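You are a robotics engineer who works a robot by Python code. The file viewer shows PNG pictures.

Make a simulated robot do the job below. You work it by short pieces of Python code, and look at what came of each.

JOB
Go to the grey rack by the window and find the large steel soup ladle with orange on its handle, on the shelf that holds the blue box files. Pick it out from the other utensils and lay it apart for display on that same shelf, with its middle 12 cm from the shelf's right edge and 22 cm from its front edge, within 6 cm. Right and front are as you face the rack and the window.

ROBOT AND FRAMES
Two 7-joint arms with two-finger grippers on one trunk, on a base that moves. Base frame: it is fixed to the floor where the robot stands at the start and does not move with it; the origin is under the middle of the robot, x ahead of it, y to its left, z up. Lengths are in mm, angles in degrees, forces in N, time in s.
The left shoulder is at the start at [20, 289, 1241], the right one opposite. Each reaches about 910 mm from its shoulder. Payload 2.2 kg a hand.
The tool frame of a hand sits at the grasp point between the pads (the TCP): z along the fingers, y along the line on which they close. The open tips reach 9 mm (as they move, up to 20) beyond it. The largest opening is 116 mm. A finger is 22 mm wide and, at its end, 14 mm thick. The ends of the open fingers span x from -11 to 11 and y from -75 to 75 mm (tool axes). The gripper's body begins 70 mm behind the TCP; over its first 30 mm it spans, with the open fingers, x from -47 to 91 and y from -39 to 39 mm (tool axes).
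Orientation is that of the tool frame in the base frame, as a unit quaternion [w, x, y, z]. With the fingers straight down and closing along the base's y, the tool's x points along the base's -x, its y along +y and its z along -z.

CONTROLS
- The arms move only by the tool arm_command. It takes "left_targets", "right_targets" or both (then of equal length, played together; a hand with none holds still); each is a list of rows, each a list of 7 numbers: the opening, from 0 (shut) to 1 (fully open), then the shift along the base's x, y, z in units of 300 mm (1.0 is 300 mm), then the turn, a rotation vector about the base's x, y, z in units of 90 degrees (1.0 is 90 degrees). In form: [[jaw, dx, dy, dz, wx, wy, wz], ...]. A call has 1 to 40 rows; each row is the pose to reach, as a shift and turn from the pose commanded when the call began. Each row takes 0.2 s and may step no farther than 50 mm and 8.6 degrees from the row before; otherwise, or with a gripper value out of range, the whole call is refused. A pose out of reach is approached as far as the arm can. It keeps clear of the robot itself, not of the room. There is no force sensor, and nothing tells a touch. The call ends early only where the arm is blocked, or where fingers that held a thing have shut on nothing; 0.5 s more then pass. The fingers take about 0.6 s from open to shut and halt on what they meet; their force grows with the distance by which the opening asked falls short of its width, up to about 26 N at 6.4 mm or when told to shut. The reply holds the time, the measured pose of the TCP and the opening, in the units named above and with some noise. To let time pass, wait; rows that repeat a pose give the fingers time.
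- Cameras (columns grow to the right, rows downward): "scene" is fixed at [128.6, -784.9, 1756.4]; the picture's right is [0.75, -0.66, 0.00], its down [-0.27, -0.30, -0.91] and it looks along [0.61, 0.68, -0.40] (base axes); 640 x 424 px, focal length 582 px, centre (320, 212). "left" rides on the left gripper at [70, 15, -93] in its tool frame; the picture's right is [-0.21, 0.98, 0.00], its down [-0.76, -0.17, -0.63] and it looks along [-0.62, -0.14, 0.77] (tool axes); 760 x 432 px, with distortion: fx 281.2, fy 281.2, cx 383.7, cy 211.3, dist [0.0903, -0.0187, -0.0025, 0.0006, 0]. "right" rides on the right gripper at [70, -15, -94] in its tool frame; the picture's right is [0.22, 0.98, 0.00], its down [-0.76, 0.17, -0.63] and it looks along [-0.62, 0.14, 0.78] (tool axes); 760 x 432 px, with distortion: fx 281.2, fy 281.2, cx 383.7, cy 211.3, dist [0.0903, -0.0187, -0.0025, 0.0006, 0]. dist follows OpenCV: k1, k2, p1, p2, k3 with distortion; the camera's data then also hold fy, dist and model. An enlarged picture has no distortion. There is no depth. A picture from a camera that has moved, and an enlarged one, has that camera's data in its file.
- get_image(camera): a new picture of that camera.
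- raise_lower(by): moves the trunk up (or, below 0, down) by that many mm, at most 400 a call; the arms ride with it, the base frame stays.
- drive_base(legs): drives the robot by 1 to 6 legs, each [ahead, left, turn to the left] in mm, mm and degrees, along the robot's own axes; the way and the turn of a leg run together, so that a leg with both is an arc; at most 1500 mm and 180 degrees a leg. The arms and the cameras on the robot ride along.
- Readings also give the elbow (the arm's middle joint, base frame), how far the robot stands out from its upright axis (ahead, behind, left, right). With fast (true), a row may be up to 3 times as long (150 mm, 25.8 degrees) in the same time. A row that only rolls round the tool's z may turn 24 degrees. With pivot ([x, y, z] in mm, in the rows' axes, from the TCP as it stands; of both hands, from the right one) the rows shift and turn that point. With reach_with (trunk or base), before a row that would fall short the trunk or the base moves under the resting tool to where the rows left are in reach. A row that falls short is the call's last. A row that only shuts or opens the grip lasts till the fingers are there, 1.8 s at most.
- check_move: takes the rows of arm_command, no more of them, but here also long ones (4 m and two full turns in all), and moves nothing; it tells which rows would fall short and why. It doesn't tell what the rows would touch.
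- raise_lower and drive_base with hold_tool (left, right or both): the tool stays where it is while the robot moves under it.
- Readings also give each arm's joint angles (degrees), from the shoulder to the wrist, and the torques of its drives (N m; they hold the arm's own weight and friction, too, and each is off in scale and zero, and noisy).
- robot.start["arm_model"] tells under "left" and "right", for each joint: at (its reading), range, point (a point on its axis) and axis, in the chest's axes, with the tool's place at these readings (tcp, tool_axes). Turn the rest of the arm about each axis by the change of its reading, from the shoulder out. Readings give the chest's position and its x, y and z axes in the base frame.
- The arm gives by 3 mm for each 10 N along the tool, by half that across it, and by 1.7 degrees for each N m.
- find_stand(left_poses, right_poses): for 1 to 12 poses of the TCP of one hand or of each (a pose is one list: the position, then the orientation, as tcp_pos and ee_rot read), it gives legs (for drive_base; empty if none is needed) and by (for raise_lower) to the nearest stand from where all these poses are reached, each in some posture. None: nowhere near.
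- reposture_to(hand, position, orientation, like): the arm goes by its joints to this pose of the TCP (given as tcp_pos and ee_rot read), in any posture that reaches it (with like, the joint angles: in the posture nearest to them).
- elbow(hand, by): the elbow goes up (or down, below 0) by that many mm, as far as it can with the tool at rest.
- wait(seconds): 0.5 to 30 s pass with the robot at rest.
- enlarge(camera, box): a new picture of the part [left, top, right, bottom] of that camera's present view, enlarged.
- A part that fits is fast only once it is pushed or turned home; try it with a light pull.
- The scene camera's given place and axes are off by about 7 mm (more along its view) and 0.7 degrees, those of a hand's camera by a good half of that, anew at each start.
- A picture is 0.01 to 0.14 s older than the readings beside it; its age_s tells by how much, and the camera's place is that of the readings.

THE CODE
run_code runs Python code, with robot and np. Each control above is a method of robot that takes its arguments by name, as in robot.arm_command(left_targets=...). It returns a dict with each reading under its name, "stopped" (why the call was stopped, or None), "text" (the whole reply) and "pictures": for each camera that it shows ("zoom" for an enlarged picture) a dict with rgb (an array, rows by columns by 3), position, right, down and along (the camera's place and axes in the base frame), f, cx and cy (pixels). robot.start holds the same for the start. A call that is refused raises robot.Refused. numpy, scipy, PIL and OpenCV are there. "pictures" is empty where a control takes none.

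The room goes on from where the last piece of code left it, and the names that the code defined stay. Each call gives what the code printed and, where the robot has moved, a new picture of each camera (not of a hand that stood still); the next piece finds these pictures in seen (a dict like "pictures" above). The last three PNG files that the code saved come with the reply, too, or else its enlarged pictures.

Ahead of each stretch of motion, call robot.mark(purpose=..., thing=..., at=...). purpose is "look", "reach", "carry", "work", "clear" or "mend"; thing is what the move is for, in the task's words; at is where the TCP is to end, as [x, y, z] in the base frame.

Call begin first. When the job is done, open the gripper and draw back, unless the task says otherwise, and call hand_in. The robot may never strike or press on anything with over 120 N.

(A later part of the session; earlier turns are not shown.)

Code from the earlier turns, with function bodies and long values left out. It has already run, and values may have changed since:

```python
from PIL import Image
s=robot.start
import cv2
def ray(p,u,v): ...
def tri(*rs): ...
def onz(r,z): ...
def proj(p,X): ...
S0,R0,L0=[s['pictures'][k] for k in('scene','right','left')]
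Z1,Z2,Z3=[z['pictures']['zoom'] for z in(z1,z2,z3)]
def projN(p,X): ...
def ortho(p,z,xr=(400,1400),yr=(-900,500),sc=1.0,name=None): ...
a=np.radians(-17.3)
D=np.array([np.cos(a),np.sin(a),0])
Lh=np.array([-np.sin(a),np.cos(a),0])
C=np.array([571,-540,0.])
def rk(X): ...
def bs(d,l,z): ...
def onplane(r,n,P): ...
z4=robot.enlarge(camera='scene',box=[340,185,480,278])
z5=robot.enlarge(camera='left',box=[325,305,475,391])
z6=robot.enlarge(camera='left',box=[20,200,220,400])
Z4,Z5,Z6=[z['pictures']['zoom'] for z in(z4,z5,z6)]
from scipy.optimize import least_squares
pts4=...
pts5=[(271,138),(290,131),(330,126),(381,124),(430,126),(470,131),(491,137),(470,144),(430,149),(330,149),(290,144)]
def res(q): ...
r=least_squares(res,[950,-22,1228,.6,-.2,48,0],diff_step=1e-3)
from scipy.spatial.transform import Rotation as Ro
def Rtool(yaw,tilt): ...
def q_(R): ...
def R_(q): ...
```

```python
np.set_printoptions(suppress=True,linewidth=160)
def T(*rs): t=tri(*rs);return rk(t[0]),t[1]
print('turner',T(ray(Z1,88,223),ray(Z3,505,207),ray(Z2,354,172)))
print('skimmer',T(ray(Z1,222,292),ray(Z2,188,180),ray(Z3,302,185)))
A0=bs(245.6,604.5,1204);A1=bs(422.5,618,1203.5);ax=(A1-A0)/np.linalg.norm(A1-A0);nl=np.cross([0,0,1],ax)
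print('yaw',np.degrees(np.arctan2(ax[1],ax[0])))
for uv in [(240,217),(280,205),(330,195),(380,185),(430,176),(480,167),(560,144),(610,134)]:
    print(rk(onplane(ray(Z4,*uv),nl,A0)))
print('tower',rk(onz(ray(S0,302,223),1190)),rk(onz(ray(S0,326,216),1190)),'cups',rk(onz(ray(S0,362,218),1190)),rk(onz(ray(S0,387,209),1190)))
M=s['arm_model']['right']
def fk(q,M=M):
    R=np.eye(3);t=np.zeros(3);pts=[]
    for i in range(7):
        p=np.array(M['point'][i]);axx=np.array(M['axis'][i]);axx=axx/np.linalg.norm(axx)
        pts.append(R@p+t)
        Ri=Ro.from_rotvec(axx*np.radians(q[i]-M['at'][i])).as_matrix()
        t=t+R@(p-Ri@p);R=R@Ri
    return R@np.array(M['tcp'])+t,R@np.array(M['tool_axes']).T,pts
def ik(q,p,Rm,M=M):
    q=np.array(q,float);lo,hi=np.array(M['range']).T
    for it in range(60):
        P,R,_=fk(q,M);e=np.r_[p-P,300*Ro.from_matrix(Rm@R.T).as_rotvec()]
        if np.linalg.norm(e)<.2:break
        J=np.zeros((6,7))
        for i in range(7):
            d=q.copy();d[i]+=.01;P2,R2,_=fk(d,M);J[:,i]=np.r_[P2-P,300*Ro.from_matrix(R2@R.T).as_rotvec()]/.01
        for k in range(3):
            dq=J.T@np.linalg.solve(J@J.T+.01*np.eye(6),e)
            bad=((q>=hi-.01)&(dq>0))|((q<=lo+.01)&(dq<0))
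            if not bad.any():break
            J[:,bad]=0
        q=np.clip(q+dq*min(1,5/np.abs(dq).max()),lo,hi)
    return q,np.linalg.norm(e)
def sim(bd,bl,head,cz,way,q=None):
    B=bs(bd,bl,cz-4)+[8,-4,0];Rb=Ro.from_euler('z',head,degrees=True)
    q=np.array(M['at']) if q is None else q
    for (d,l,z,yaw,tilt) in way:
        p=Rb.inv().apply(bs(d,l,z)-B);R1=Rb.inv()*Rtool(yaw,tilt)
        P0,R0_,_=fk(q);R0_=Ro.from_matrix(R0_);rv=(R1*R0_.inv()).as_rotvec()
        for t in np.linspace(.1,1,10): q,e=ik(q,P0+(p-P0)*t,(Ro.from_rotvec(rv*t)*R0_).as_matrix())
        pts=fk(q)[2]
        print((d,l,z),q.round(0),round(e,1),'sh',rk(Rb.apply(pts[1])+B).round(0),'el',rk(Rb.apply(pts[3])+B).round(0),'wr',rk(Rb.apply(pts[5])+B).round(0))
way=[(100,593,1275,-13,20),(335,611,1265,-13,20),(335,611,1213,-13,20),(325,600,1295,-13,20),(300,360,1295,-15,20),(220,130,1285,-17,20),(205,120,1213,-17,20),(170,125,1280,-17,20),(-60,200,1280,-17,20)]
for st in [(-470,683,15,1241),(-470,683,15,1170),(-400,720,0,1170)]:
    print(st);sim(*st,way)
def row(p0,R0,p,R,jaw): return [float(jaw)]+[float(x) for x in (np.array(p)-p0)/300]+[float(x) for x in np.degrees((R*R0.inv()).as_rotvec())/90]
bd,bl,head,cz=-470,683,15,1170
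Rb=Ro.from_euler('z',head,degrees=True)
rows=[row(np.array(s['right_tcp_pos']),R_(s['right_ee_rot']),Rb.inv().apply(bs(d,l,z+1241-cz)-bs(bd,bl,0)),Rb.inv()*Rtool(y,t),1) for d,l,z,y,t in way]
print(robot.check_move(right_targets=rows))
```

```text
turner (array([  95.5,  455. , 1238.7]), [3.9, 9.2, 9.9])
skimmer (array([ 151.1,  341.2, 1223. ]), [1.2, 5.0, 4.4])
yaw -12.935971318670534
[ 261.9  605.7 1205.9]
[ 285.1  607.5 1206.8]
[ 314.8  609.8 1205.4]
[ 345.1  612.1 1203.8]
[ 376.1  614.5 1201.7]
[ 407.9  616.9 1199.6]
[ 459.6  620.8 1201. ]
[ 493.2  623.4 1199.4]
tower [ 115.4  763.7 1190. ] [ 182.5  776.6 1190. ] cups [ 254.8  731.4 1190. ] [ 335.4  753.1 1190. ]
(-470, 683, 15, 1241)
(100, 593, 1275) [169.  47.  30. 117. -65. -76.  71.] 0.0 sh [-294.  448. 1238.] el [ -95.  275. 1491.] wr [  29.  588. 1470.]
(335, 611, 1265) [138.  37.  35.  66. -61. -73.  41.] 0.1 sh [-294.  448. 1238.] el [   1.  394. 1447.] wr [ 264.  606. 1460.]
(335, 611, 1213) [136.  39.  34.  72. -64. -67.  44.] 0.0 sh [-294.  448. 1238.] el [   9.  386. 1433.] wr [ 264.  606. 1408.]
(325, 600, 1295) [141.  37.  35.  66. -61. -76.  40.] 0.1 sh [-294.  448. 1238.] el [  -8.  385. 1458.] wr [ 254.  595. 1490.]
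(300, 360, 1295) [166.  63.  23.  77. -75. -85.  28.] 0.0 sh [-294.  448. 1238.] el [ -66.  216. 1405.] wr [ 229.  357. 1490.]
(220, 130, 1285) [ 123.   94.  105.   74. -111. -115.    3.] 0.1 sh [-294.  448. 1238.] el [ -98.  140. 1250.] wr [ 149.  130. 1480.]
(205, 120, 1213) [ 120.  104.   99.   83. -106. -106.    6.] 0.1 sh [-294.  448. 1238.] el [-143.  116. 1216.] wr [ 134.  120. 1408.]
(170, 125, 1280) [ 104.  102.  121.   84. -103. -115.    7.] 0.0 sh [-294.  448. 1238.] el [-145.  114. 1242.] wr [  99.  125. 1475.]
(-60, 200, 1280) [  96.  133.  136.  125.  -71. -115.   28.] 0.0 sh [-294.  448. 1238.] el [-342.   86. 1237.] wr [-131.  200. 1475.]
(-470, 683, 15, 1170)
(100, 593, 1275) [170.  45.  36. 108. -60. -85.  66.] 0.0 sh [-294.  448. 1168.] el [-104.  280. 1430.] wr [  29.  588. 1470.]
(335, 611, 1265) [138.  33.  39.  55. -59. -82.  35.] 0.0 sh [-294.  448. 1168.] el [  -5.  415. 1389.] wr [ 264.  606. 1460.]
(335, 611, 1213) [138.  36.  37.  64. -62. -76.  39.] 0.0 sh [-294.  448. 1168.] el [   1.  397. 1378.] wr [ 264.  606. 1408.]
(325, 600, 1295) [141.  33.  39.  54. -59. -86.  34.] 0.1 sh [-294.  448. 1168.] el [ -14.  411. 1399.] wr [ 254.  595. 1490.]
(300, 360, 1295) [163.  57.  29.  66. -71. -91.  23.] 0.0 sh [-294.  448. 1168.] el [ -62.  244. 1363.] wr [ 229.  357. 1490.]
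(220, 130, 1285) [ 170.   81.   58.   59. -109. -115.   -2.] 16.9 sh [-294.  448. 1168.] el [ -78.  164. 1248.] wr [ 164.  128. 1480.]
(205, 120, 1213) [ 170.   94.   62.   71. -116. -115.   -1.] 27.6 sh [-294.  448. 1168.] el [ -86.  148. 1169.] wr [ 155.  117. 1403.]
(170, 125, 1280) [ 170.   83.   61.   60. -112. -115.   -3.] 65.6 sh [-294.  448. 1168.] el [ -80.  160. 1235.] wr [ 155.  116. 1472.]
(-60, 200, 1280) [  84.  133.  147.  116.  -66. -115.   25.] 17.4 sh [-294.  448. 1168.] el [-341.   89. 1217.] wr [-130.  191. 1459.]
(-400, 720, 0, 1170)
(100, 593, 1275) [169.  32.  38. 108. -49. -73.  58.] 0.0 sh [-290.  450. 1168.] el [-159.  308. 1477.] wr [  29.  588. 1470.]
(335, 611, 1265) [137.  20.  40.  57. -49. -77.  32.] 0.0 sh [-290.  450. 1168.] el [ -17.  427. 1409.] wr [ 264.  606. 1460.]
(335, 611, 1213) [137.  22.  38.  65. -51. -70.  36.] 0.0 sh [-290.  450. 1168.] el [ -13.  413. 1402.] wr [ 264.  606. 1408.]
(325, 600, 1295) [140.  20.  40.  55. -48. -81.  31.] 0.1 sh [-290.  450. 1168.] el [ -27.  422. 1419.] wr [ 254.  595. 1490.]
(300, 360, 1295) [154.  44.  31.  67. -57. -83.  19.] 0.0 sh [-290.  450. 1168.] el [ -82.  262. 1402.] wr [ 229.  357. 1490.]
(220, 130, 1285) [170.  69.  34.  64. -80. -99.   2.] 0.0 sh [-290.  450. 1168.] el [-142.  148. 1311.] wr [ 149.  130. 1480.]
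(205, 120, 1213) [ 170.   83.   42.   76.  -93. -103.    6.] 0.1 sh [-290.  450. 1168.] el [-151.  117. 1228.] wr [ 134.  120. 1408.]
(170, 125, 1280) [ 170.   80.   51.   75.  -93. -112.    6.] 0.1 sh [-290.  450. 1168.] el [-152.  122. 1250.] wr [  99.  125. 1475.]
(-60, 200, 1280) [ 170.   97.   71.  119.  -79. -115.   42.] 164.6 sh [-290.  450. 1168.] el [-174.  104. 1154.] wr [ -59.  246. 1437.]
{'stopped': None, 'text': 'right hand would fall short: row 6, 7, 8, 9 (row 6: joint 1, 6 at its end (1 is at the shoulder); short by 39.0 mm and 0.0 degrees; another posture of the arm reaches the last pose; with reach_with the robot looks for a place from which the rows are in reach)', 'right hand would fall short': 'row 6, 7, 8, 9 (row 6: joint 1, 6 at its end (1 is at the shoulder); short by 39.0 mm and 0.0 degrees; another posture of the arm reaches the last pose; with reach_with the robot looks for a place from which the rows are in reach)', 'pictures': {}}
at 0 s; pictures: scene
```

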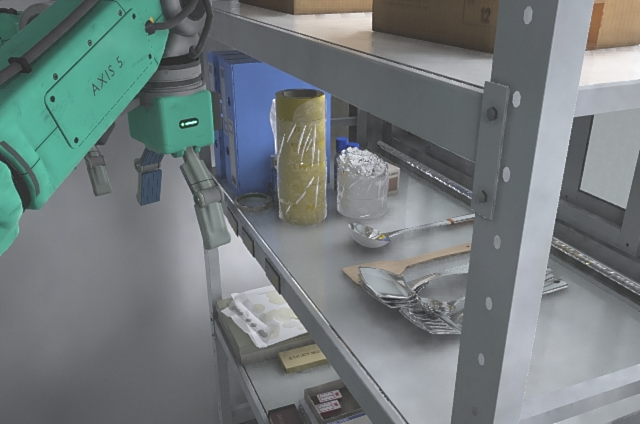

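```python
way=[(100,593,1275,-13,20),(335,611,1265,-13,20),(335,611,1213,-13,20),(320,595,1290,-13,20),(290,360,1290,-15,20),(220,135,1270,-17,20),(205,120,1213,-17,20),(180,130,1275,-17,20)]
def chk(bd,bl,head,cz,way):
    Rb=Ro.from_euler('z',head,degrees=True)
    rows=[row(np.array(s['right_tcp_pos']),R_(s['right_ee_rot']),Rb.inv().apply(bs(d,l,z+1241-cz)-bs(bd,bl,0)),Rb.inv()*Rtool(y,t),1) for d,l,z,y,t in way]
    print(robot.check_move(right_targets=rows)['text'])
for st in [(-410,620,0,1241),(-410,700,0,1241),(-410,780,0,1241),(-390,720,-7,1241),(-430,620,8,1241),(-410,640,0,1310),(-470,600,15,1330)]:
    print(st);sim(*st,way);chk(*st,way)
```

```text
(-410, 620, 0, 1241)
(100, 593, 1275) [162.  15.  36. 107. -43. -58.  63.] 0.0 sh [-300.  350. 1238.] el [-149.  319. 1570.] wr [  29.  588. 1470.]
(335, 611, 1265) [130.   8.  36.  51. -43. -71.  37.] 0.0 sh [-300.  350. 1238.] el [  -9.  407. 1451.] wr [ 264.  606. 1460.]
(335, 611, 1213) [128.   9.  34.  58. -45. -64.  40.] 0.0 sh [-300.  350. 1238.] el [  -2.  401. 1443.] wr [ 264.  606. 1408.]
(320, 595, 1290) [134.  10.  36.  56. -43. -72.  37.] 0.1 sh [-300.  350. 1238.] el [ -22.  388. 1472.] wr [ 249.  590. 1485.]
(290, 360, 1290) [152.  36.  24.  81. -52. -67.  31.] 0.0 sh [-300.  350. 1238.] el [ -82.  204. 1492.] wr [ 219.  357. 1485.]
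(220, 135, 1270) [170.  73.  29.  88. -81. -90.  22.] 0.0 sh [-300.  350. 1238.] el [-153.   35. 1351.] wr [ 149.  135. 1465.]
(205, 120, 1213) [170.  85.  32.  95. -91. -93.  23.] 0.1 sh [-300.  350. 1238.] el [-160.   15. 1280.] wr [ 134.  120. 1408.]
(180, 130, 1275) [ 170.   83.   40.   95.  -88. -101.   25.] 0.0 sh [-300.  350. 1238.] el [-160.   18. 1300.] wr [ 109.  130. 1470.]
every row is in reach
(-410, 700, 0, 1241)
(100, 593, 1275) [165.  28.  33. 114. -51. -61.  63.] 0.0 sh [-300.  430. 1238.] el [-152.  315. 1552.] wr [  29.  588. 1470.]
(335, 611, 1265) [134.  19.  37.  62. -49. -69.  36.] 0.2 sh [-300.  430. 1238.] el [ -14.  414. 1465.] wr [ 264.  606. 1460.]
(335, 611, 1213) [132.  20.  35.  68. -52. -62.  40.] 0.0 sh [-300.  430. 1238.] el [  -6.  408. 1454.] wr [ 264.  606. 1408.]
(320, 595, 1290) [138.  21.  36.  65. -49. -70.  36.] 0.1 sh [-300.  430. 1238.] el [ -28.  397. 1480.] wr [ 249.  590. 1485.]
(290, 360, 1290) [154.  46.  25.  79. -59. -72.  25.] 0.0 sh [-300.  430. 1238.] el [ -93.  230. 1464.] wr [ 219.  357. 1485.]
(220, 135, 1270) [170.  78.  33.  78. -86. -95.  10.] 0.0 sh [-300.  430. 1238.] el [-156.  105. 1323.] wr [ 149.  135. 1465.]
(205, 120, 1213) [170.  90.  37.  85. -96. -98.  10.] 0.0 sh [-300.  430. 1238.] el [-165.   91. 1255.] wr [ 134.  120. 1408.]
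(180, 130, 1275) [ 170.   87.   45.   85.  -94. -106.   12.] 0.0 sh [-300.  430. 1238.] el [-165.   92. 1276.] wr [ 109.  130. 1470.]
every row is in reach
(-410, 780, 0, 1241)
(100, 593, 1275) [169.  44.  33. 119. -61. -70.  61.] 0.0 sh [-300.  510. 1238.] el [-153.  306. 1503.] wr [  29.  588. 1470.]
(335, 611, 1265) [136.  30.  39.  69. -57. -70.  34.] 0.1 sh [-300.  510. 1238.] el [ -21.  425. 1458.] wr [ 264.  606. 1460.]
(335, 611, 1213) [134.  31.  37.  74. -59. -64.  38.] 0.0 sh [-300.  510. 1238.] el [ -13.  417. 1445.] wr [ 264.  606. 1408.]
(320, 595, 1290) [140.  32.  39.  71. -57. -72.  34.] 0.1 sh [-300.  510. 1238.] el [ -35.  409. 1469.] wr [ 249.  590. 1485.]
(290, 360, 1290) [155.  55.  29.  75. -66. -78.  18.] 0.0 sh [-300.  510. 1238.] el [-101.  268. 1427.] wr [ 219.  357. 1485.]
(220, 135, 1270) [170.  77.  31.  64. -86. -94.  -4.] 0.0 sh [-300.  510. 1238.] el [-155.  187. 1328.] wr [ 149.  135. 1465.]
(205, 120, 1213) [170.  89.  38.  71. -98. -97.  -4.] 0.1 sh [-300.  510. 1238.] el [-165.  171. 1260.] wr [ 134.  120. 1408.]
(180, 130, 1275) [ 170.   87.   47.   72.  -98. -106.   -2.] 0.0 sh [-300.  510. 1238.] el [-165.  172. 1278.] wr [ 109.  130. 1470.]
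every row is in reach
(-390, 720, -7, 1241)
(100, 593, 1275) [164.  24.  36. 113. -48. -58.  58.] 0.0 sh [-314.  439. 1238.] el [-173.  332. 1558.] wr [  29.  588. 1470.]
(335, 611, 1265) [132.  13.  39.  59. -46. -69.  33.] 0.0 sh [-314.  439. 1238.] el [ -24.  430. 1461.] wr [ 264.  606. 1460.]
(335, 611, 1213) [130.  14.  37.  65. -48. -62.  36.] 0.0 sh [-314.  439. 1238.] el [ -17.  423. 1450.] wr [ 264.  606. 1408.]
(320, 595, 1290) [136.  15.  39.  62. -46. -70.  33.] 0.1 sh [-314.  439. 1238.] el [ -38.  413. 1477.] wr [ 249.  590. 1485.]
(290, 360, 1290) [148.  40.  29.  75. -54. -70.  21.] 0.0 sh [-314.  439. 1238.] el [-102.  253. 1470.] wr [ 219.  357. 1485.]
(220, 135, 1270) [165.  62.  17.  73. -65. -78.   3.] 0.0 sh [-314.  439. 1238.] el [-183.  142. 1406.] wr [ 149.  135. 1465.]
(205, 120, 1213) [170.  69.  12.  80. -72. -75.   5.] 0.1 sh [-314.  439. 1238.] el [-201.  116. 1367.] wr [ 134.  120. 1408.]
(180, 130, 1275) [170.  74.  28.  81. -79. -90.   9.] 0.1 sh [-314.  439. 1238.] el [-206.  109. 1350.] wr [ 109.  130. 1470.]
every row is in reach
(-430, 620, 8, 1241)
(100, 593, 1275) [165.  23.  32. 111. -49. -61.  68.] 0.0 sh [-284.  366. 1238.] el [-125.  302. 1561.] wr [  29.  588. 1470.]
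(335, 611, 1265) [134.  18.  33.  60. -48. -69.  41.] 0.2 sh [-284.  366. 1238.] el [   2.  392. 1464.] wr [ 264.  606. 1460.]
(335, 611, 1213) [132.  20.  31.  66. -50. -63.  44.] 0.0 sh [-284.  366. 1238.] el [  11.  388. 1454.] wr [ 264.  606. 1408.]
(320, 595, 1290) [138.  20.  33.  64. -48. -71.  41.] 0.1 sh [-284.  366. 1238.] el [ -10.  374. 1481.] wr [ 249.  590. 1485.]
(290, 360, 1290) [161.  46.  19.  85. -59. -71.  34.] 0.0 sh [-284.  366. 1238.] el [ -72.  187. 1476.] wr [ 219.  357. 1485.]
(220, 135, 1270) [ 170.   90.   47.   90.  -98. -109.   21.] 0.0 sh [-284.  366. 1238.] el [-105.   48. 1261.] wr [ 149.  135. 1465.]
(205, 120, 1213) [ 170.  100.   50.   96. -106. -111.   19.] 0.0 sh [-284.  366. 1238.] el [-117.   44. 1196.] wr [ 134.  120. 1408.]
(180, 130, 1275) [ 170.   94.   54.   95. -100. -115.   22.] 11.1 sh [-284.  366. 1238.] el [-111.   44. 1235.] wr [ 117.  131. 1468.]
every row is in reach
(-410, 640, 0, 1310)
(100, 593, 1275) [159.  16.  32. 115. -51. -48.  70.] 0.0 sh [-300.  370. 1308.] el [-130.  336. 1629.] wr [  29.  588. 1470.]
(335, 611, 1265) [128.  12.  35.  63. -48. -61.  42.] 0.2 sh [-300.  370. 1308.] el [   2.  400. 1511.] wr [ 264.  606. 1460.]
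(335, 611, 1213) [126.  13.  33.  66. -50. -55.  45.] 0.0 sh [-300.  370. 1308.] el [  11.  401. 1496.] wr [ 264.  606. 1408.]
(320, 595, 1290) [133.  15.  34.  67. -48. -62.  42.] 0.1 sh [-300.  370. 1308.] el [ -12.  381. 1532.] wr [ 249.  590. 1485.]
(290, 360, 1290) [150.  41.  21.  88. -58. -60.  34.] 0.0 sh [-300.  370. 1308.] el [ -75.  201. 1540.] wr [ 219.  357. 1485.]
(220, 135, 1270) [170.  83.  27.  92. -89. -89.  22.] 0.0 sh [-300.  370. 1308.] el [-158.   38. 1362.] wr [ 149.  135. 1465.]
(205, 120, 1213) [ 170.   95.   30.   97. -100.  -92.   21.] 0.0 sh [-300.  370. 1308.] el [-169.   29. 1290.] wr [ 134.  120. 1408.]
(180, 130, 1275) [ 170.   93.   39.   99.  -96. -101.   23.] 0.0 sh [-300.  370. 1308.] el [-168.   29. 1306.] wr [ 109.  130. 1470.]
every row is in reach
(-470, 600, 15, 1330)
(100, 593, 1275) [159.  27.  23. 117. -62. -52.  79.] 0.0 sh [-294.  365. 1328.] el [ -90.  313. 1626.] wr [  29.  588. 1470.]
(335, 611, 1265) [130.  27.  29.  66. -55. -61.  46.] 0.1 sh [-294.  365. 1328.] el [  16.  385. 1520.] wr [ 264.  606. 1460.]
(335, 611, 1213) [127.  27.  28.  69. -57. -55.  49.] 0.0 sh [-294.  365. 1328.] el [  26.  387. 1503.] wr [ 264.  606. 1408.]
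(320, 595, 1290) [135.  29.  29.  70. -56. -63.  47.] 0.1 sh [-294.  365. 1328.] el [   4.  364. 1538.] wr [ 249.  590. 1485.]
(290, 360, 1290) [162.  54.  10.  91. -69. -64.  40.] 0.0 sh [-294.  365. 1328.] el [ -58.  169. 1526.] wr [ 219.  357. 1485.]
(220, 135, 1270) [ 170.  106.   53.   95. -115. -113.   17.] 0.0 sh [-294.  365. 1328.] el [-100.   66. 1247.] wr [ 149.  135. 1465.]
(205, 120, 1213) [ 166.  115.   56.  100. -120. -112.   14.] 0.1 sh [-294.  365. 1328.] el [-124.   70. 1196.] wr [ 134.  120. 1408.]
(180, 130, 1275) [ 154.  109.   69.  102. -111. -115.   20.] 0.0 sh [-294.  365. 1328.] el [-128.   51. 1243.] wr [ 109.  130. 1470.]
every row is in reach
at 0 s; pictures: scene
```

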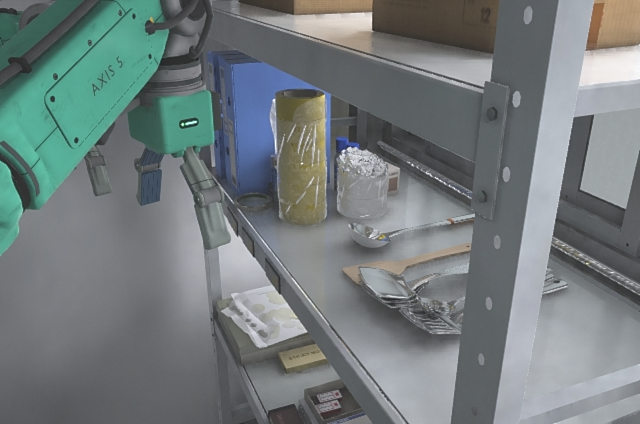

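```python
way=[(90,593,1275,-13,14),(320,610,1265,-13,14),(320,610,1214,-13,14),(305,595,1288,-13,14),(280,360,1288,-15,14),(200,135,1270,-17,14),(190,120,1214,-17,14),(170,130,1275,-17,14)]
for st in [(-400,730,-7,1241),(-400,730,-7,1200)]:
    print(st);sim(*st,way);chk(*st,way)
print(robot.check_move(left_targets=[[1,-160/300,40/300,-60/300,0,0,0]])['text'])
print(robot.check_move(left_targets=[[1,-160/300,0,0,0,0,0]])['text'])
ML=s['arm_model']['left']
for dd in([-160,40,-60],[-160,0,0],[-160,0,-80]):
    q=np.array(ML['at']);P,R,_=fk(q,ML)
    for t in np.linspace(.1,1,10): q,e=ik(q,P+np.array(dd)*t,R,ML)
    print(q.round(),e,fk(q,ML)[2][3])
```

```text
(-400, 730, -7, 1241)
(90, 593, 1275) [162.  25.  36. 109. -43. -64.  53.] 0.0 sh [-324.  449. 1238.] el [-173.  339. 1552.] wr [  40.  589. 1476.]
(320, 610, 1265) [130.  12.  39.  53. -42. -76.  28.] 0.0 sh [-324.  449. 1238.] el [ -27.  446. 1452.] wr [ 270.  606. 1466.]
(320, 610, 1214) [128.  14.  37.  59. -44. -69.  31.] 0.0 sh [-324.  449. 1238.] el [ -21.  437. 1442.] wr [ 270.  606. 1416.]
(305, 595, 1288) [134.  14.  38.  56. -42. -77.  28.] 0.1 sh [-324.  449. 1238.] el [ -41.  430. 1469.] wr [ 255.  591. 1490.]
(280, 360, 1288) [145.  38.  29.  68. -50. -77.  16.] 0.0 sh [-324.  449. 1238.] el [ -97.  276. 1466.] wr [ 230.  358. 1490.]
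(200, 135, 1270) [162.  59.  17.  68. -62. -83.  -0.] 0.0 sh [-324.  449. 1238.] el [-182.  162. 1413.] wr [ 150.  135. 1472.]
(190, 120, 1214) [165.  65.  13.  74. -67. -79.   1.] 0.1 sh [-324.  449. 1238.] el [-196.  140. 1384.] wr [ 140.  120. 1416.]
(170, 130, 1275) [170.  64.  16.  74. -67. -87.   2.] 0.2 sh [-324.  449. 1238.] el [-209.  142. 1399.] wr [ 120.  130. 1477.]
every row is in reach
(-400, 730, -7, 1200)
(90, 593, 1275) [164.  24.  37. 104. -40. -69.  49.] 0.0 sh [-324.  449. 1198.] el [-184.  340. 1517.] wr [  40.  589. 1476.]
(320, 610, 1265) [130.  10.  39.  45. -40. -82.  25.] 0.0 sh [-324.  449. 1198.] el [ -30.  460. 1414.] wr [ 270.  606. 1466.]
(320, 610, 1214) [130.  12.  38.  54. -42. -74.  28.] 0.0 sh [-324.  449. 1198.] el [ -27.  445. 1410.] wr [ 270.  606. 1416.]
(305, 595, 1288) [134.  12.  39.  49. -40. -83.  25.] 0.1 sh [-324.  449. 1198.] el [ -43.  444. 1431.] wr [ 255.  591. 1490.]
(280, 360, 1288) [145.  36.  31.  62. -48. -82.  13.] 0.0 sh [-324.  449. 1198.] el [ -96.  290. 1434.] wr [ 230.  358. 1490.]
(200, 135, 1270) [161.  56.  20.  62. -59. -88.  -3.] 0.0 sh [-324.  449. 1198.] el [-175.  176. 1388.] wr [ 150.  135. 1472.]
(190, 120, 1214) [164.  62.  16.  70. -64. -83.  -1.] 0.1 sh [-324.  449. 1198.] el [-192.  150. 1360.] wr [ 140.  120. 1416.]
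(170, 130, 1275) [169.  59.  17.  69. -62. -90.  -0.] 0.0 sh [-324.  449. 1198.] el [-203.  158. 1383.] wr [ 120.  130. 1476.]
every row is in reach
every row is in reach
every row is in reach
[170.  23.  66. 107. -18. -90.  67.] 0.00014639090328649005 [ 88.15278576 406.48159945 339.59949665]
[170.  15.  69.  92. -15. -98.  66.] 0.0001915853380095745 [ 89.19209048 358.53287886 352.15951442]
[170.  17.  66. 107. -16. -85.  67.] 0.18872578916717653 [ 90.10039614 368.97249117 349.78709187]
at 0 s; pictures: scene
```

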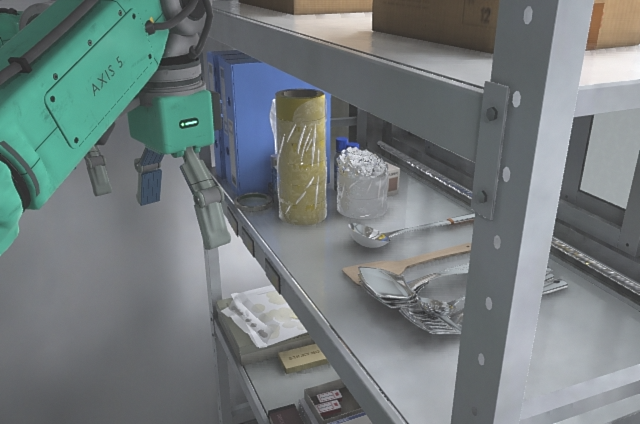

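```python
from scipy.interpolate import PchipInterpolator
last=s
def pose(h='right'): return np.array(last[h+'_tcp_pos'],float),R_(last[h+'_ee_rot'])
def mkrows(wps,h='right',jaw0=None,step=35,n=None,p0R0=None):
    p0,R0_=pose(h) if p0R0 is None else p0R0
    W=np.array([[wps[0][2] if jaw0 is None else jaw0,0,0,0,0,0,0]]+[row(p0,R0_,p,R,j) for p,R,j in wps])
    dW=np.diff(W,axis=0)
    seg=np.maximum(np.maximum(np.linalg.norm(dW[:,1:4],axis=1)*300,np.linalg.norm(dW[:,4:],axis=1)*90*6),1e-3)
    S=np.r_[0,np.cumsum(seg)]
    if n is None: n=max(2,int(np.ceil(S[-1]/step*1.3)))
    t=(np.arange(n)+.5)/n;v=np.minimum(1,np.minimum(t,1-t)/.25+.15);u=np.cumsum(v)/v.sum()
    out=PchipInterpolator(S,W)(u*S[-1]);out[:,0]=np.clip(out[:,0],0,1)
    return [[float(x) for x in r] for r in out]
def show(r):
    global last;last=r
    print(r['text'])
    print('rack: tcp',rk(r['right_tcp_pos']),'elbow',rk(r['right_elbow']),'left',rk(r['left_tcp_pos']),'base',rk(list(r['robot x, y, heading'][:2])+[0]))
bd,bl,head=-400,730,-7
Rb=Ro.from_euler('z',head,degrees=True)
pr=Rb.inv().apply(bs(90,593,1275)-bs(bd,bl,0));Rr=Rb.inv()*Rtool(-13,14)
pl,Rl=pose('left')
rr=mkrows([(pr,Rr,1)],n=10);rl=mkrows([(pl+[-170,20,-60],Rl,1)],'left',n=10)
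c=robot.check_move(left_targets=rl,right_targets=rr);print(c['text'])
if 'every row' in c['text']:
    robot.mark(purpose='reach',thing='large steel soup ladle with orange on its handle',at=[float(x) for x in pr])
    show(robot.arm_command(left_targets=rl,right_targets=rr))
```

```text
every row is in reach
clock: 3.2
left_tcp_pos: [227.8, 75.6, 1398.0]
left_ee_rot: [0.0, 0.0, 1.0, 0.001]
left_width: 114.5
left_joint angles: [157.9, 23.2, 82.2, 106.3, -25.2, -93.3, 80.5]
left_joint torques: [10.9, 1.43, 2.24, -7.53, 0.03, 0.05, 0.17]
left_elbow: [152.3, 399.0, 1558.6]
right_tcp_pos: [456.1, -219.6, 1276.9]
right_ee_rot: [0.121, 0.052, 0.991, -0.008]
right_width: 114.4
right_joint angles: [152.8, 33.0, 49.9, 108.9, -54.8, -73.4, 61.5]
right_joint torques: [11.39, -5.76, 8.3, -4.91, -0.26, 0.08, 0.1]
right_elbow: [181.1, -469.5, 1516.5]
left joints allow a turn about the tool's z of: [280.0, -100.0]
right joints allow a turn about the tool's z of: [130.0, -240.0]
trunk travel left (down, up): [-384.0, 106.0]
robot x, y, heading: [-1.1, 3.2, -0.0]
stands out: [485.0, 306.0, 466.0, 548.0]
chest position: [1.9, -0.6, 1240.6]
chest axes: [[1.0, 0.0, -0.0026], [0.0, 1.0, 0.0007], [0.0026, -0.0007, 1.0]]
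rack: tcp [-205.   271.7 1276.9] elbow [-393.2  -48.6 1516.5] left [-510.7  485.7 1398. ] base [-707.8  348.5    0. ]
at 3 s; pictures: scene, right, left
```

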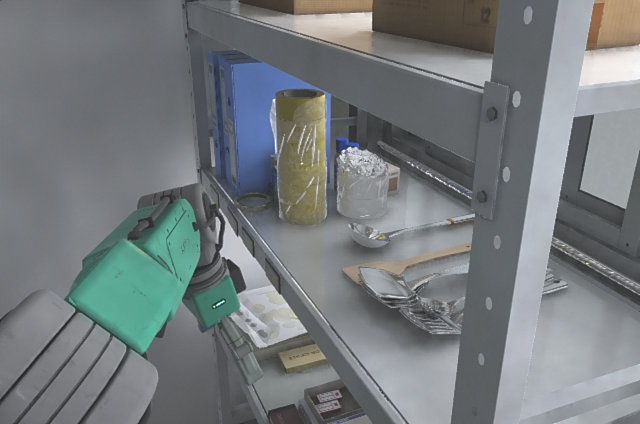

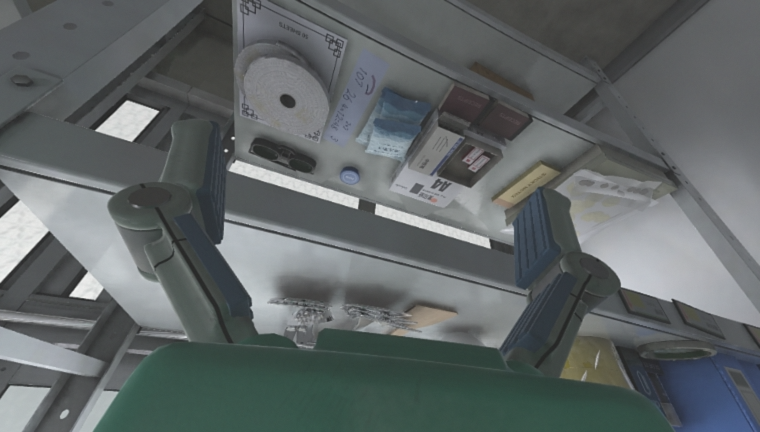

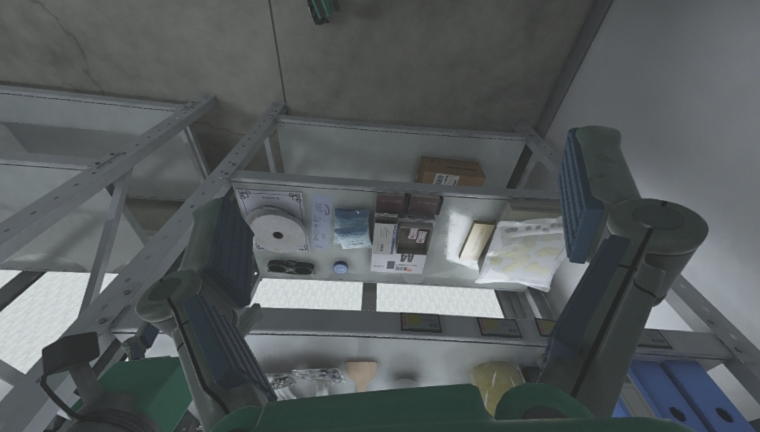

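```python
S1,R1,L1=[seen[k] for k in('scene','right','left')]
for z in(0,100,200): print(onz(ray(L1,323,25),z),onz(ray(L1,320,0),z))
q=last['right_joint angles'];ch=np.array(last['chest position']);CA=np.array(last['chest axes']).T
P,R,pts=fk(q);print('tcp fk',ch+CA@P)
off=np.array(last['right_tcp_pos'])-(ch+CA@P)
wr=ch+CA@pts[5]+off;el=np.array(last['right_elbow']);print(wr,rk(wr))
im=cv2.resize(S1['rgb'],None,fx=2,fy=2,interpolation=cv2.INTER_CUBIC)
for t in(0,.25,.5,.75,1):
    for dz,c in((0,(255,0,0)),(50,(255,255,0)),(100,(0,0,255))):
        u,v=proj(S1,wr+(el-wr)*t+[0,0,dz])*2;cv2.circle(im,(int(u),int(v)),4,c,-1)
Image.fromarray(im).save('wr.png')
z=robot.enlarge(camera='left',box=[240,0,400,90]);Image.fromarray(z['pictures']['zoom']['rgb']).save('foot.png')
print('bottom shelf front',[rk(onz(ray(L1,400,122),z)) for z in(0,60,120)])
print('feet',rk(onz(ray(L1,278,103),0)),rk(onz(ray(L1,527,124),0)),'wall',rk(onz(ray(L1,597,2),0)))
sim(-400,730,-7,1241,way,q=np.array(q))
```

```text
[ 271.3 -206.3    0. ] [ 191.2 -188.2    0. ]
[ 263.6 -186.5  100. ] [ 188.9 -169.6  100. ]
[ 255.9 -166.6  200. ] [ 186.6 -151.   200. ]
tcp fk [ 451.82348206 -217.96246303 1280.13838462]
[ 406.02319597 -213.29153245 1478.37773595] [-254.7  262.9 1478.4]
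bottom shelf front [array([  3.2, 614.8,   0. ]), array([-20.3, 609.3,  60. ]), array([-43.9, 603.8, 120. ])]
feet [-36.2 -19.6   0. ] [ -32.4 1290.7   -0. ] wall [-537.  1352.8    0. ]
(90, 593, 1275) [153.  34.  50. 109. -55. -73.  61.] 0.0 sh [-324.  449. 1238.] el [-132.  301. 1511.] wr [  40.  589. 1476.]
(320, 610, 1265) [126.  16.  51.  53. -54. -80.  32.] 0.0 sh [-324.  449. 1238.] el [ -15.  429. 1433.] wr [ 270.  606. 1466.]
(320, 610, 1214) [124.  18.  50.  59. -56. -74.  35.] 0.0 sh [-324.  449. 1238.] el [  -9.  416. 1421.] wr [ 270.  606. 1416.]
(305, 595, 1288) [129.  18.  51.  56. -54. -82.  33.] 0.1 sh [-324.  449. 1238.] el [ -27.  410. 1448.] wr [ 255.  591. 1490.]
(280, 360, 1288) [139.  44.  44.  68. -61. -83.  20.] 0.0 sh [-324.  449. 1238.] el [ -87.  254. 1436.] wr [ 230.  358. 1490.]
(200, 135, 1270) [154.  66.  36.  68. -73. -91.   3.] 0.0 sh [-324.  449. 1238.] el [-174.  146. 1375.] wr [ 150.  135. 1472.]
(190, 120, 1214) [155.  73.  34.  74. -78. -88.   4.] 0.1 sh [-324.  449. 1238.] el [-189.  125. 1340.] wr [ 140.  120. 1416.]
(170, 130, 1275) [161.  71.  35.  74. -77. -95.   5.] 0.0 sh [-324.  449. 1238.] el [-197.  129. 1359.] wr [ 120.  130. 1476.]
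at 3 s; pictures: wr.png, foot.png
```

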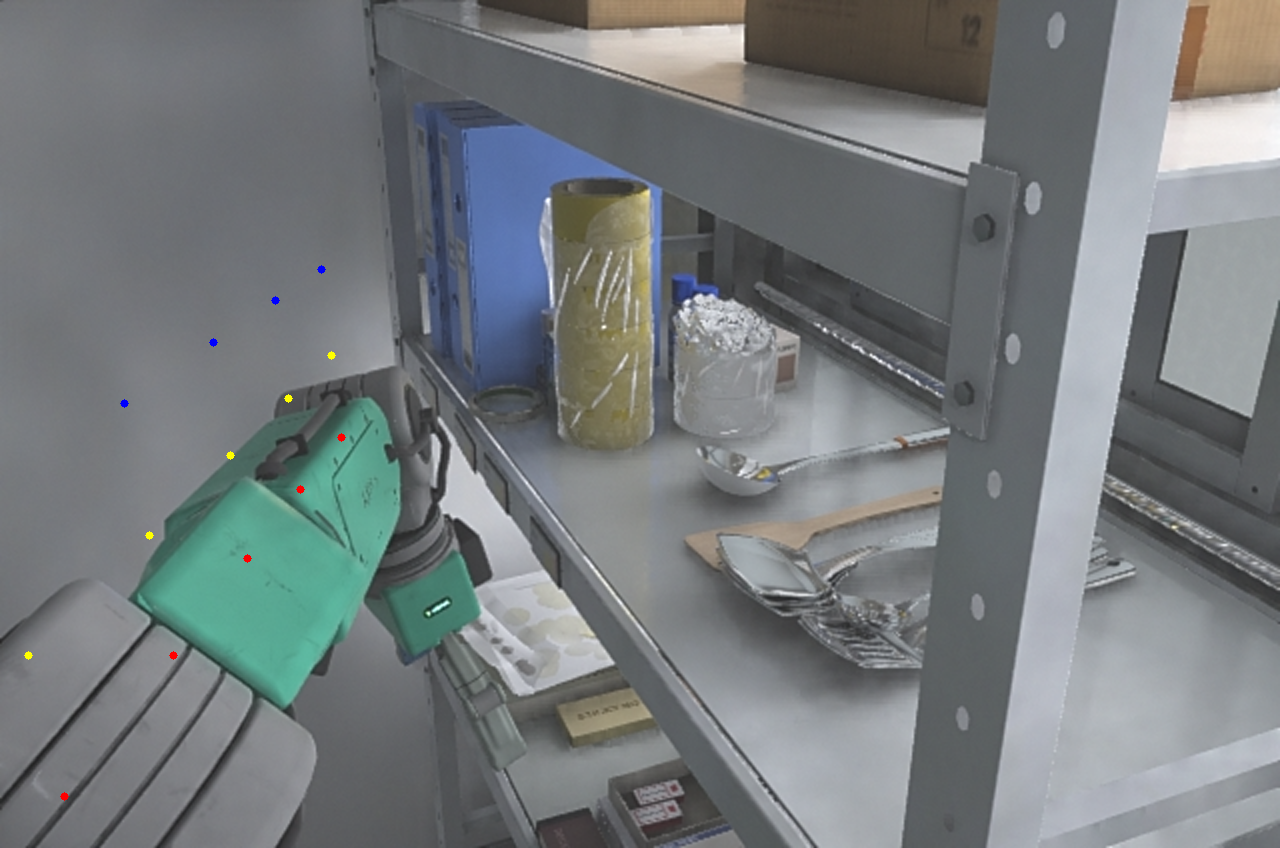

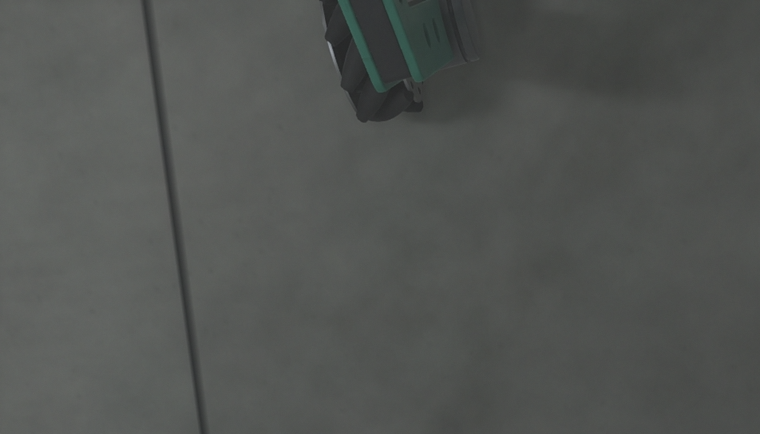

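```python
goal=bs(-405,730,0);x,y,h=last['robot x, y, heading']
dv=Ro.from_euler('z',3.5,degrees=True).apply(goal-[x,y,0])/np.sinc(np.radians(3.5)/np.pi)
print(goal,dv)
robot.mark(purpose='reach',thing='large steel soup ladle with orange on its handle',at=[float(x) for x in bs(85,593,1276)])
show(robot.drive_base(legs=[[float(dv[0]),float(dv[1]),-7]]))
```

```text
[401.40553428 277.41220764   0.        ] [385.25408083 298.45870659   0.        ]
clock: 6.7
left_tcp_pos: [634.5, 328.2, 1399.0]
left_ee_rot: [0.001, 0.058, 0.998, 0.0]
left_width: 114.5
left_joint angles: [157.9, 23.3, 82.2, 106.4, -25.2, -93.4, 80.5]
left_joint torques: [10.85, 1.09, 2.5, -7.42, 0.01, 0.1, 0.21]
left_elbow: [599.6, 664.5, 1559.4]
right_tcp_pos: [828.5, 7.5, 1276.7]
right_ee_rot: [0.12, 0.11, 0.987, -0.015]
right_width: 114.4
right_joint angles: [152.8, 33.0, 49.9, 108.8, -54.8, -73.4, 61.4]
right_joint torques: [11.63, -4.88, 8.33, -4.93, -0.33, 0.14, 0.08]
right_elbow: [525.9, -206.8, 1516.1]
trunk travel left (down, up): [-384.0, 106.0]
robot x, y, heading: [399.7, 281.0, -6.6]
stands out: [485.0, 309.0, 466.0, 548.0]
chest position: [403.1, 277.8, 1239.4]
chest axes: [[0.9933, -0.1152, -0.0026], [0.1153, 0.9933, 0.0008], [0.0025, -0.0011, 1.0]]
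rack: tcp [  83.   599.3 1276.7] elbow [-142.1  304.7 1516.1] left [-197.6  847.8 1399. ] base [-407.7  732.9    0. ]
at 7 s; pictures: scene, right, left
```

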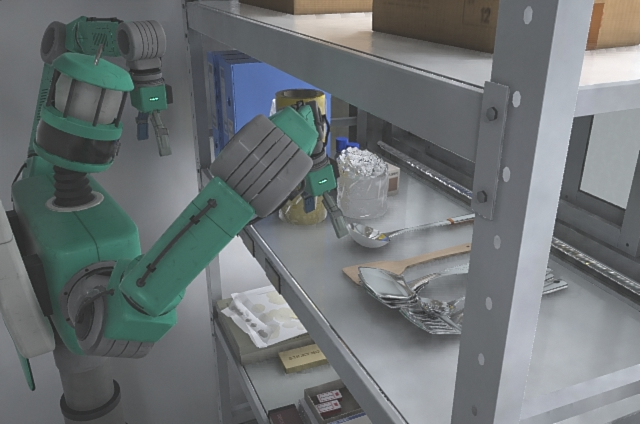

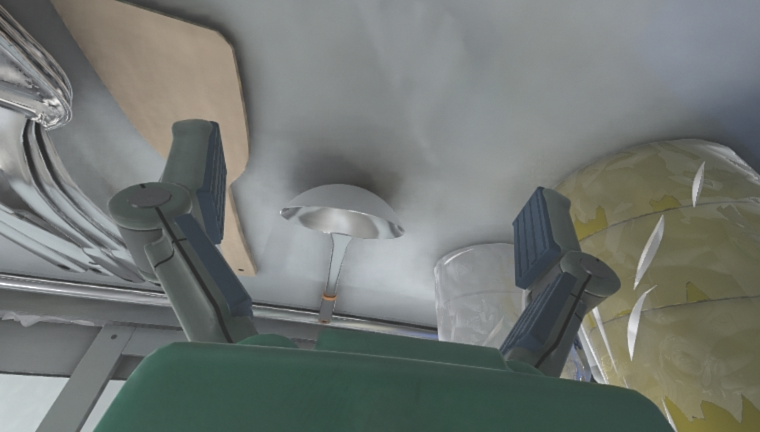

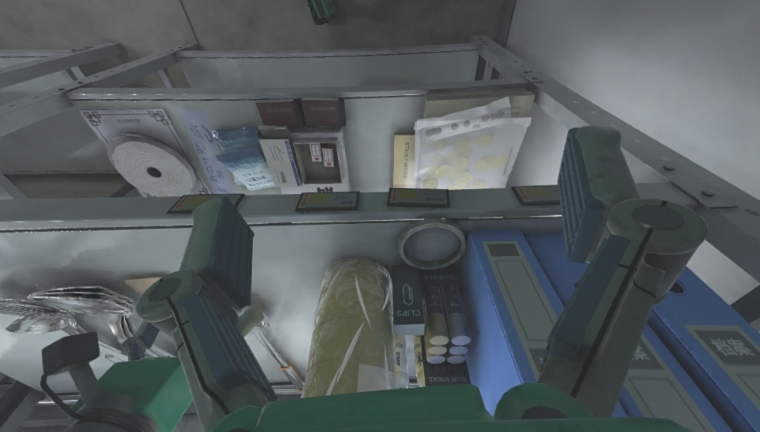

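```python
S2,R2,L2=[seen[k] for k in('scene','right','left')]
Z7=robot.enlarge(camera='right',box=[190,170,470,330])['pictures']['zoom']
Z8=robot.enlarge(camera='left',box=[100,265,330,400])['pictures']['zoom']
Z9=robot.enlarge(camera='scene',box=[300,185,440,300])['pictures']['zoom']
```

```text
at 7 s; pictures: 033_zoom.png, 034_zoom.png, 035_zoom.png
```

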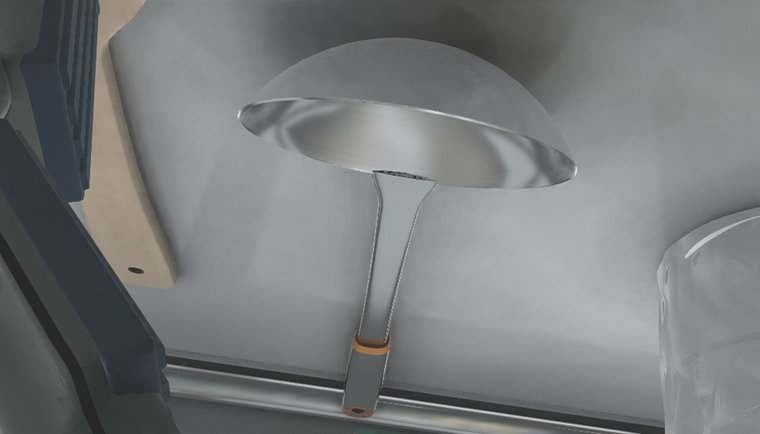

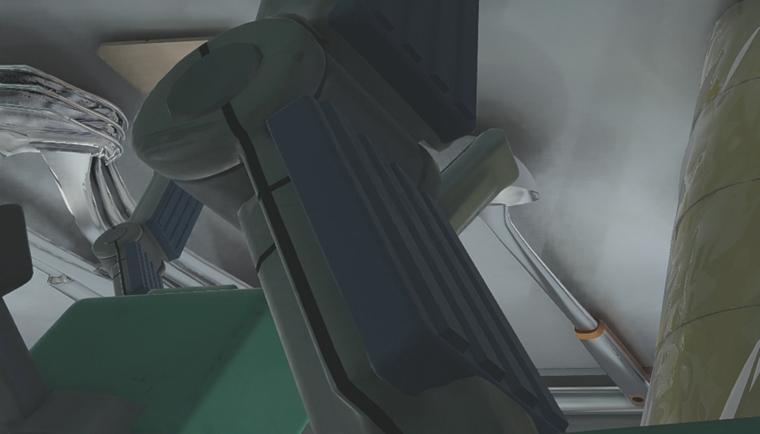

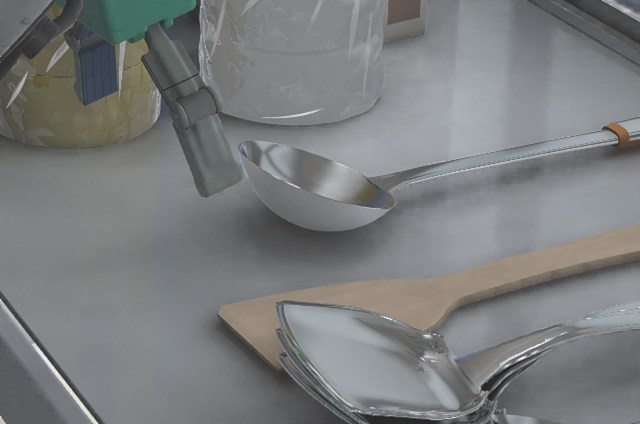

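```python
obs={'band':[('s',Z4,503,156),('l',Z5,360,310),('r',Z7,371,349),('l',Z8,590,335)],
'neck':[('s',Z4,211,229),('l',Z5,374,149),('r',Z7,404,176)],
'shole':[('s',Z4,583,280),('l',Z5,149,259),('r',Z7,135,270),('r',Z3,357,365)],
'lhole':[('l',Z5,352,395),('r',Z7,358,410),('l',Z8,637,400)],
'sc1':[('s',Z9,219,309),('l',Z2,461,104),('r',Z3,578,188),('r',R2,226,39)],
'sc2':[('l',Z2,353,104),('l',Z8,99,49)],
'roll':[('l',L0,265.6,186.4),('r',R0,313,147.5),('r',R1,288,101),('l',L1,277,234),('l',L2,153,172)],
}
def adj(p,c):
    A=np.array([p['right'],p['down'],p['along']]).T;A2=A@Ro.from_rotvec(np.radians(c[3:])).as_matrix()
    o=dict(p);o['position']=p['position']+A@c[:3];o['right'],o['down'],o['along']=A2.T;return o
known=[]
def BA():
    names=list(obs);X0=[tri(*[ray(p,u,v) for _,p,u,v in obs[n]])[0] for n in names]
    def f(x):
        cs=dict(s=x[:6],l=x[6:12],r=x[12:18]);out=list(x[:6]/[5,5,8,.45,.45,.45])+list(x[6:18]/([2.7]*3+[.27]*3+[2.7]*3+[.27]*3))
        for i,n in enumerate(names):
            for k,p,u,v in obs[n]:
                uu,vv=projN(adj(p,cs[k]),x[18+3*i:21+3*i]);out+=[(uu-u-.5)/1.5,(vv-v-.5)/1.5]
        for k,p,u,v,X,sg in known:
            uu,vv=projN(adj(p,cs[k]),X);out+=[(uu-u-.5)/sg,(vv-v-.5)/sg]
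        return np.array(out,float)
    r=least_squares(f,np.r_[np.zeros(18),np.ravel(X0)]);sd=np.sqrt(np.diag(np.linalg.inv(r.jac.T@r.jac)))
    print('cost',r.cost,r.x[:18].round(2))
    PX={}
    for i,n in enumerate(names): PX[n]=r.x[18+3*i:21+3*i];print(n,rk(X0[i]),rk(PX[n]),sd[18+3*i:21+3*i].round(1))
    return dict(s=r.x[:6],l=r.x[6:12],r=r.x[12:18]),PX
cs,PX=BA()
p,R=pose()
for t in ([11,-71,9],[-11,-71,9],[11,57,9],[-11,57,9]):
    print(t,proj(Z9,p+R.apply(t)),proj(adj(Z9,cs['s']),p+R.apply(t)))
for t in ([11,-57,9],[-11,-57,9],[11,57,9],[-11,57,9]):
    print(t,proj(R2,p+R.apply(t)),proj(adj(R2,cs['r']),p+R.apply(t)))
```

```text
cost 6.7398364425505966 [-3.84 -0.15  1.07 -0.01 -0.66 -0.17 -1.72 -1.93  2.46  0.23  0.02  0.1   1.15  3.13 -0.17  0.12  0.17 -0.03]
band [ 414.4  611.6 1206.1] [ 393.9  612.7 1210.3] [2.4 2.4 2.4]
neck [ 241.8  601.4 1202.7] [ 221.4  599.5 1210.9] [2.5 2.2 2.3]
shole [ 372.9  496.5 1198.7] [ 357.2  498.1 1203.8] [2.3 2.4 2.4]
lhole [ 518.7  620.6 1210.3] [ 509.2  620.8 1209.5] [3.6 2.5 2.6]
sc1 [  87.3  515.8 1199.8] [  79.5  517.5 1203.4] [2.1 2.2 2.3]
sc2 [  83.1  450.6 1210.4] [  81.9  449.1 1205.4] [2.4 2.3 2.3]
roll [175.5 149.9 732.8] [171.  155.1 735.7] [4.5 4.5 6.5]
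[11, -71, 9] [181.4 194.7] [213.4 194.8]
[-11, -71, 9] [217.2 176.7] [249.3 176.9]
[11, 57, 9] [ 67.5 106.8] [ 99.1 106.4]
[-11, 57, 9] [100.9  90.9] [132.5  90.6]
[11, -57, 9] [239.9 143.9] [235.8 136.1]
[-11, -57, 9] [245.4 190.5] [241.7 183.7]
[11, 57, 9] [513.1 196.3] [509.2 189.9]
[-11, 57, 9] [490.1 232. ] [486.5 226.2]
at 7 s; pictures: none, as the robot has not moved
```

```python
known=[('s',Z9,205,198,p+R.apply([11,-75,8]),4),('s',Z9,244,179,p+R.apply([-11,-75,8]),4),('s',Z9,82,106,p+R.apply([11,61,8]),4),('s',Z9,119,90,p+R.apply([-11,61,8]),4)]
cs,PX=BA()
def ar(k,p,u,v): return ray(adj(p,cs[k]),u+.5,v+.5)
for z in(1192,1198,1204):
    print(z,'front',[rk(onz(r_,z))[:2] for r_ in(ar('s',Z9,50,357),ar('l',Z6,200,98),ar('l',Z6,700,125),ar('r',Z3,600,66),ar('r',R1,50,180),ar('r',R1,380,256),ar('l',L2,330,223))])
    print(z,'right',[rk(onz(r_,z))[:2] for r_ in(ar('l',Z6,185,112),ar('l',Z6,300,249),ar('l',Z6,406,374),ar('r',R1,30,209),ar('r',R1,130,316))])
    print(z,'back',[rk(onz(r_,z))[:2] for r_ in(ar('l',Z5,250,358),ar('s',Z4,500,57),ar('r',Z7,500,403),ar('l',Z8,580,375))])
A0=PX['neck'];A1=PX['lhole'];ax=(A1-A0);ax[2]=0;ax/=np.linalg.norm(ax);nl=np.cross([0,0,1],ax)
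print('yaw',np.degrees(np.arctan2(ax[1],ax[0])))
for uv in [(42,192),(240,217),(280,205),(330,195),(380,185),(430,176),(480,167),(560,144),(610,134)]:
    print(rk(onplane(ar('s',Z4,*uv),nl,A0)))
print('front rim',T(ar('r',Z7,410,105),ar('l',Z5,381,124)),T(ar('r',Z7,410,105),ar('s',Z4,42,192)))
print('end',T(ar('r',Z7,357,416),ar('l',Z5,351,404),ar('l',Z8,642,407)))
print('rim sides',T(ar('r',Z7,237,116),ar('l',Z5,271,138)),T(ar('r',Z7,577,172),ar('l',Z5,491,137)))
print('stem edges',[rk(onz(ar('r',Z7,*uv),1212)) for uv in((373,250),(408,250),(364,305),(395,305))])
print('turner',T(ar('s',Z9,279,302),ar('r',Z3,505,207)))
Z10=robot.enlarge(camera='right',box=[0,0,300,300])['pictures']['zoom']
Z11=robot.enlarge(camera='left',box=[0,270,180,380])['pictures']['zoom']
```

```text
cost 10.133072528400842 [-2.19  0.4   3.74  0.07 -0.51 -0.16 -2.41  0.27  3.34  0.14 -0.08  0.09 -0.85  5.88  1.3   0.09  0.07 -0.03]
band [ 414.4  611.6 1206.1] [ 397.8  610.9 1211.8] [2.  1.7 1.7]
neck [ 241.8  601.4 1202.7] [ 225.8  598.1 1211.9] [1.9 1.6 1.5]
shole [ 372.9  496.5 1198.7] [ 360.9  496.3 1205.4] [1.9 1.7 1.7]
lhole [ 518.7  620.6 1210.3] [ 511.7  618.9 1211.7] [3.5 2.  2. ]
sc1 [  87.3  515.8 1199.8] [  83.3  516.  1204.5] [1.6 1.6 1.5]
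sc2 [  83.1  450.6 1210.4] [  84.1  447.7 1207.4] [2.1 2.1 1.9]
roll [175.5 149.9 732.8] [173.6 153.5 739.2] [4.3 4.3 6.2]
1192 front [array([ -6.7, 526.8]), array([-3.7, 25.1]), array([ -5.2, 419.4]), array([ -7.5, 466.9]), array([ 6.4, 47.3]), array([ -2.7, 350.1]), array([ -6. , 764.8])]
1192 right [array([14.2,  4.1]), array([215.3,   6.3]), array([508.3,  10.7]), array([71.4, 10.5]), array([457. ,  11.6])]
1192 back [array([515.4, 558.9]), array([502.6, 758.2]), array([518. , 712.8]), array([517., 568.])]
1198 front [array([-10.3, 517.3]), array([-10.7,  33.2]), array([-12., 421.]), array([-11.9, 462.3]), array([-4.4, 54.5]), array([-13.2, 346. ]), array([-11.2, 766.4])]
1198 right [array([ 7.1, 12.6]), array([204.7,  14.6]), array([492.9,  19. ]), array([58.3, 19. ]), array([429.5,  20.1])]
1198 back [array([499.9, 558. ]), array([493.4, 746.2]), array([498.6, 707.8]), array([501.2, 573.7])]
1204 front [array([-14.1, 507.9]), array([-17.5,  41.3]), array([-18.9, 422.4]), array([-16.3, 457.6]), array([-15.2,  61.7]), array([-23.7, 342. ]), array([-16.6, 768.1])]
1204 right [array([-0.1, 21. ]), array([194.2,  23. ]), array([477.4,  27.4]), array([45. , 27.5]), array([402. ,  28.6])]
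1204 back [array([484.3, 557.1]), array([484.4, 734.3]), array([479.3, 702.8]), array([485.4, 579.3])]
yaw -13.135625054543254
[ 133.9  591.4 1251.3]
[ 241.8  599.3 1214.3]
[ 264.4  600.9 1215.5]
[ 293.3  603.  1214.2]
[ 322.8  605.2 1212.9]
[ 352.9  607.4 1211.1]
[ 383.7  609.6 1209.2]
[ 433.9  613.3 1210.9]
[ 466.4  615.6 1209.6]
front rim (array([ 137.2,  589.1, 1248.3]), [0.2, 0.2]) (array([ 132.5,  588.9, 1252.3]), [0.4, 0.4])
end (array([ 525.4,  619.9, 1211.7]), [0.6, 0.2, 0.7])
rim sides (array([ 179.5,  547.5, 1233.1]), [0.6, 0.6]) (array([ 168.9,  640.6, 1234.6]), [0.1, 0.1])
stem edges [array([ 285. ,  595.9, 1212. ]), array([ 279.4,  609.2, 1212. ]), array([ 341.6,  599.9, 1212. ]), array([ 335.7,  613.4, 1212. ])]
turner (array([  86.1,  454.3, 1240.5]), [0.5, 0.5])
at 7 s; pictures: 036_zoom.png, 037_zoom.png
```

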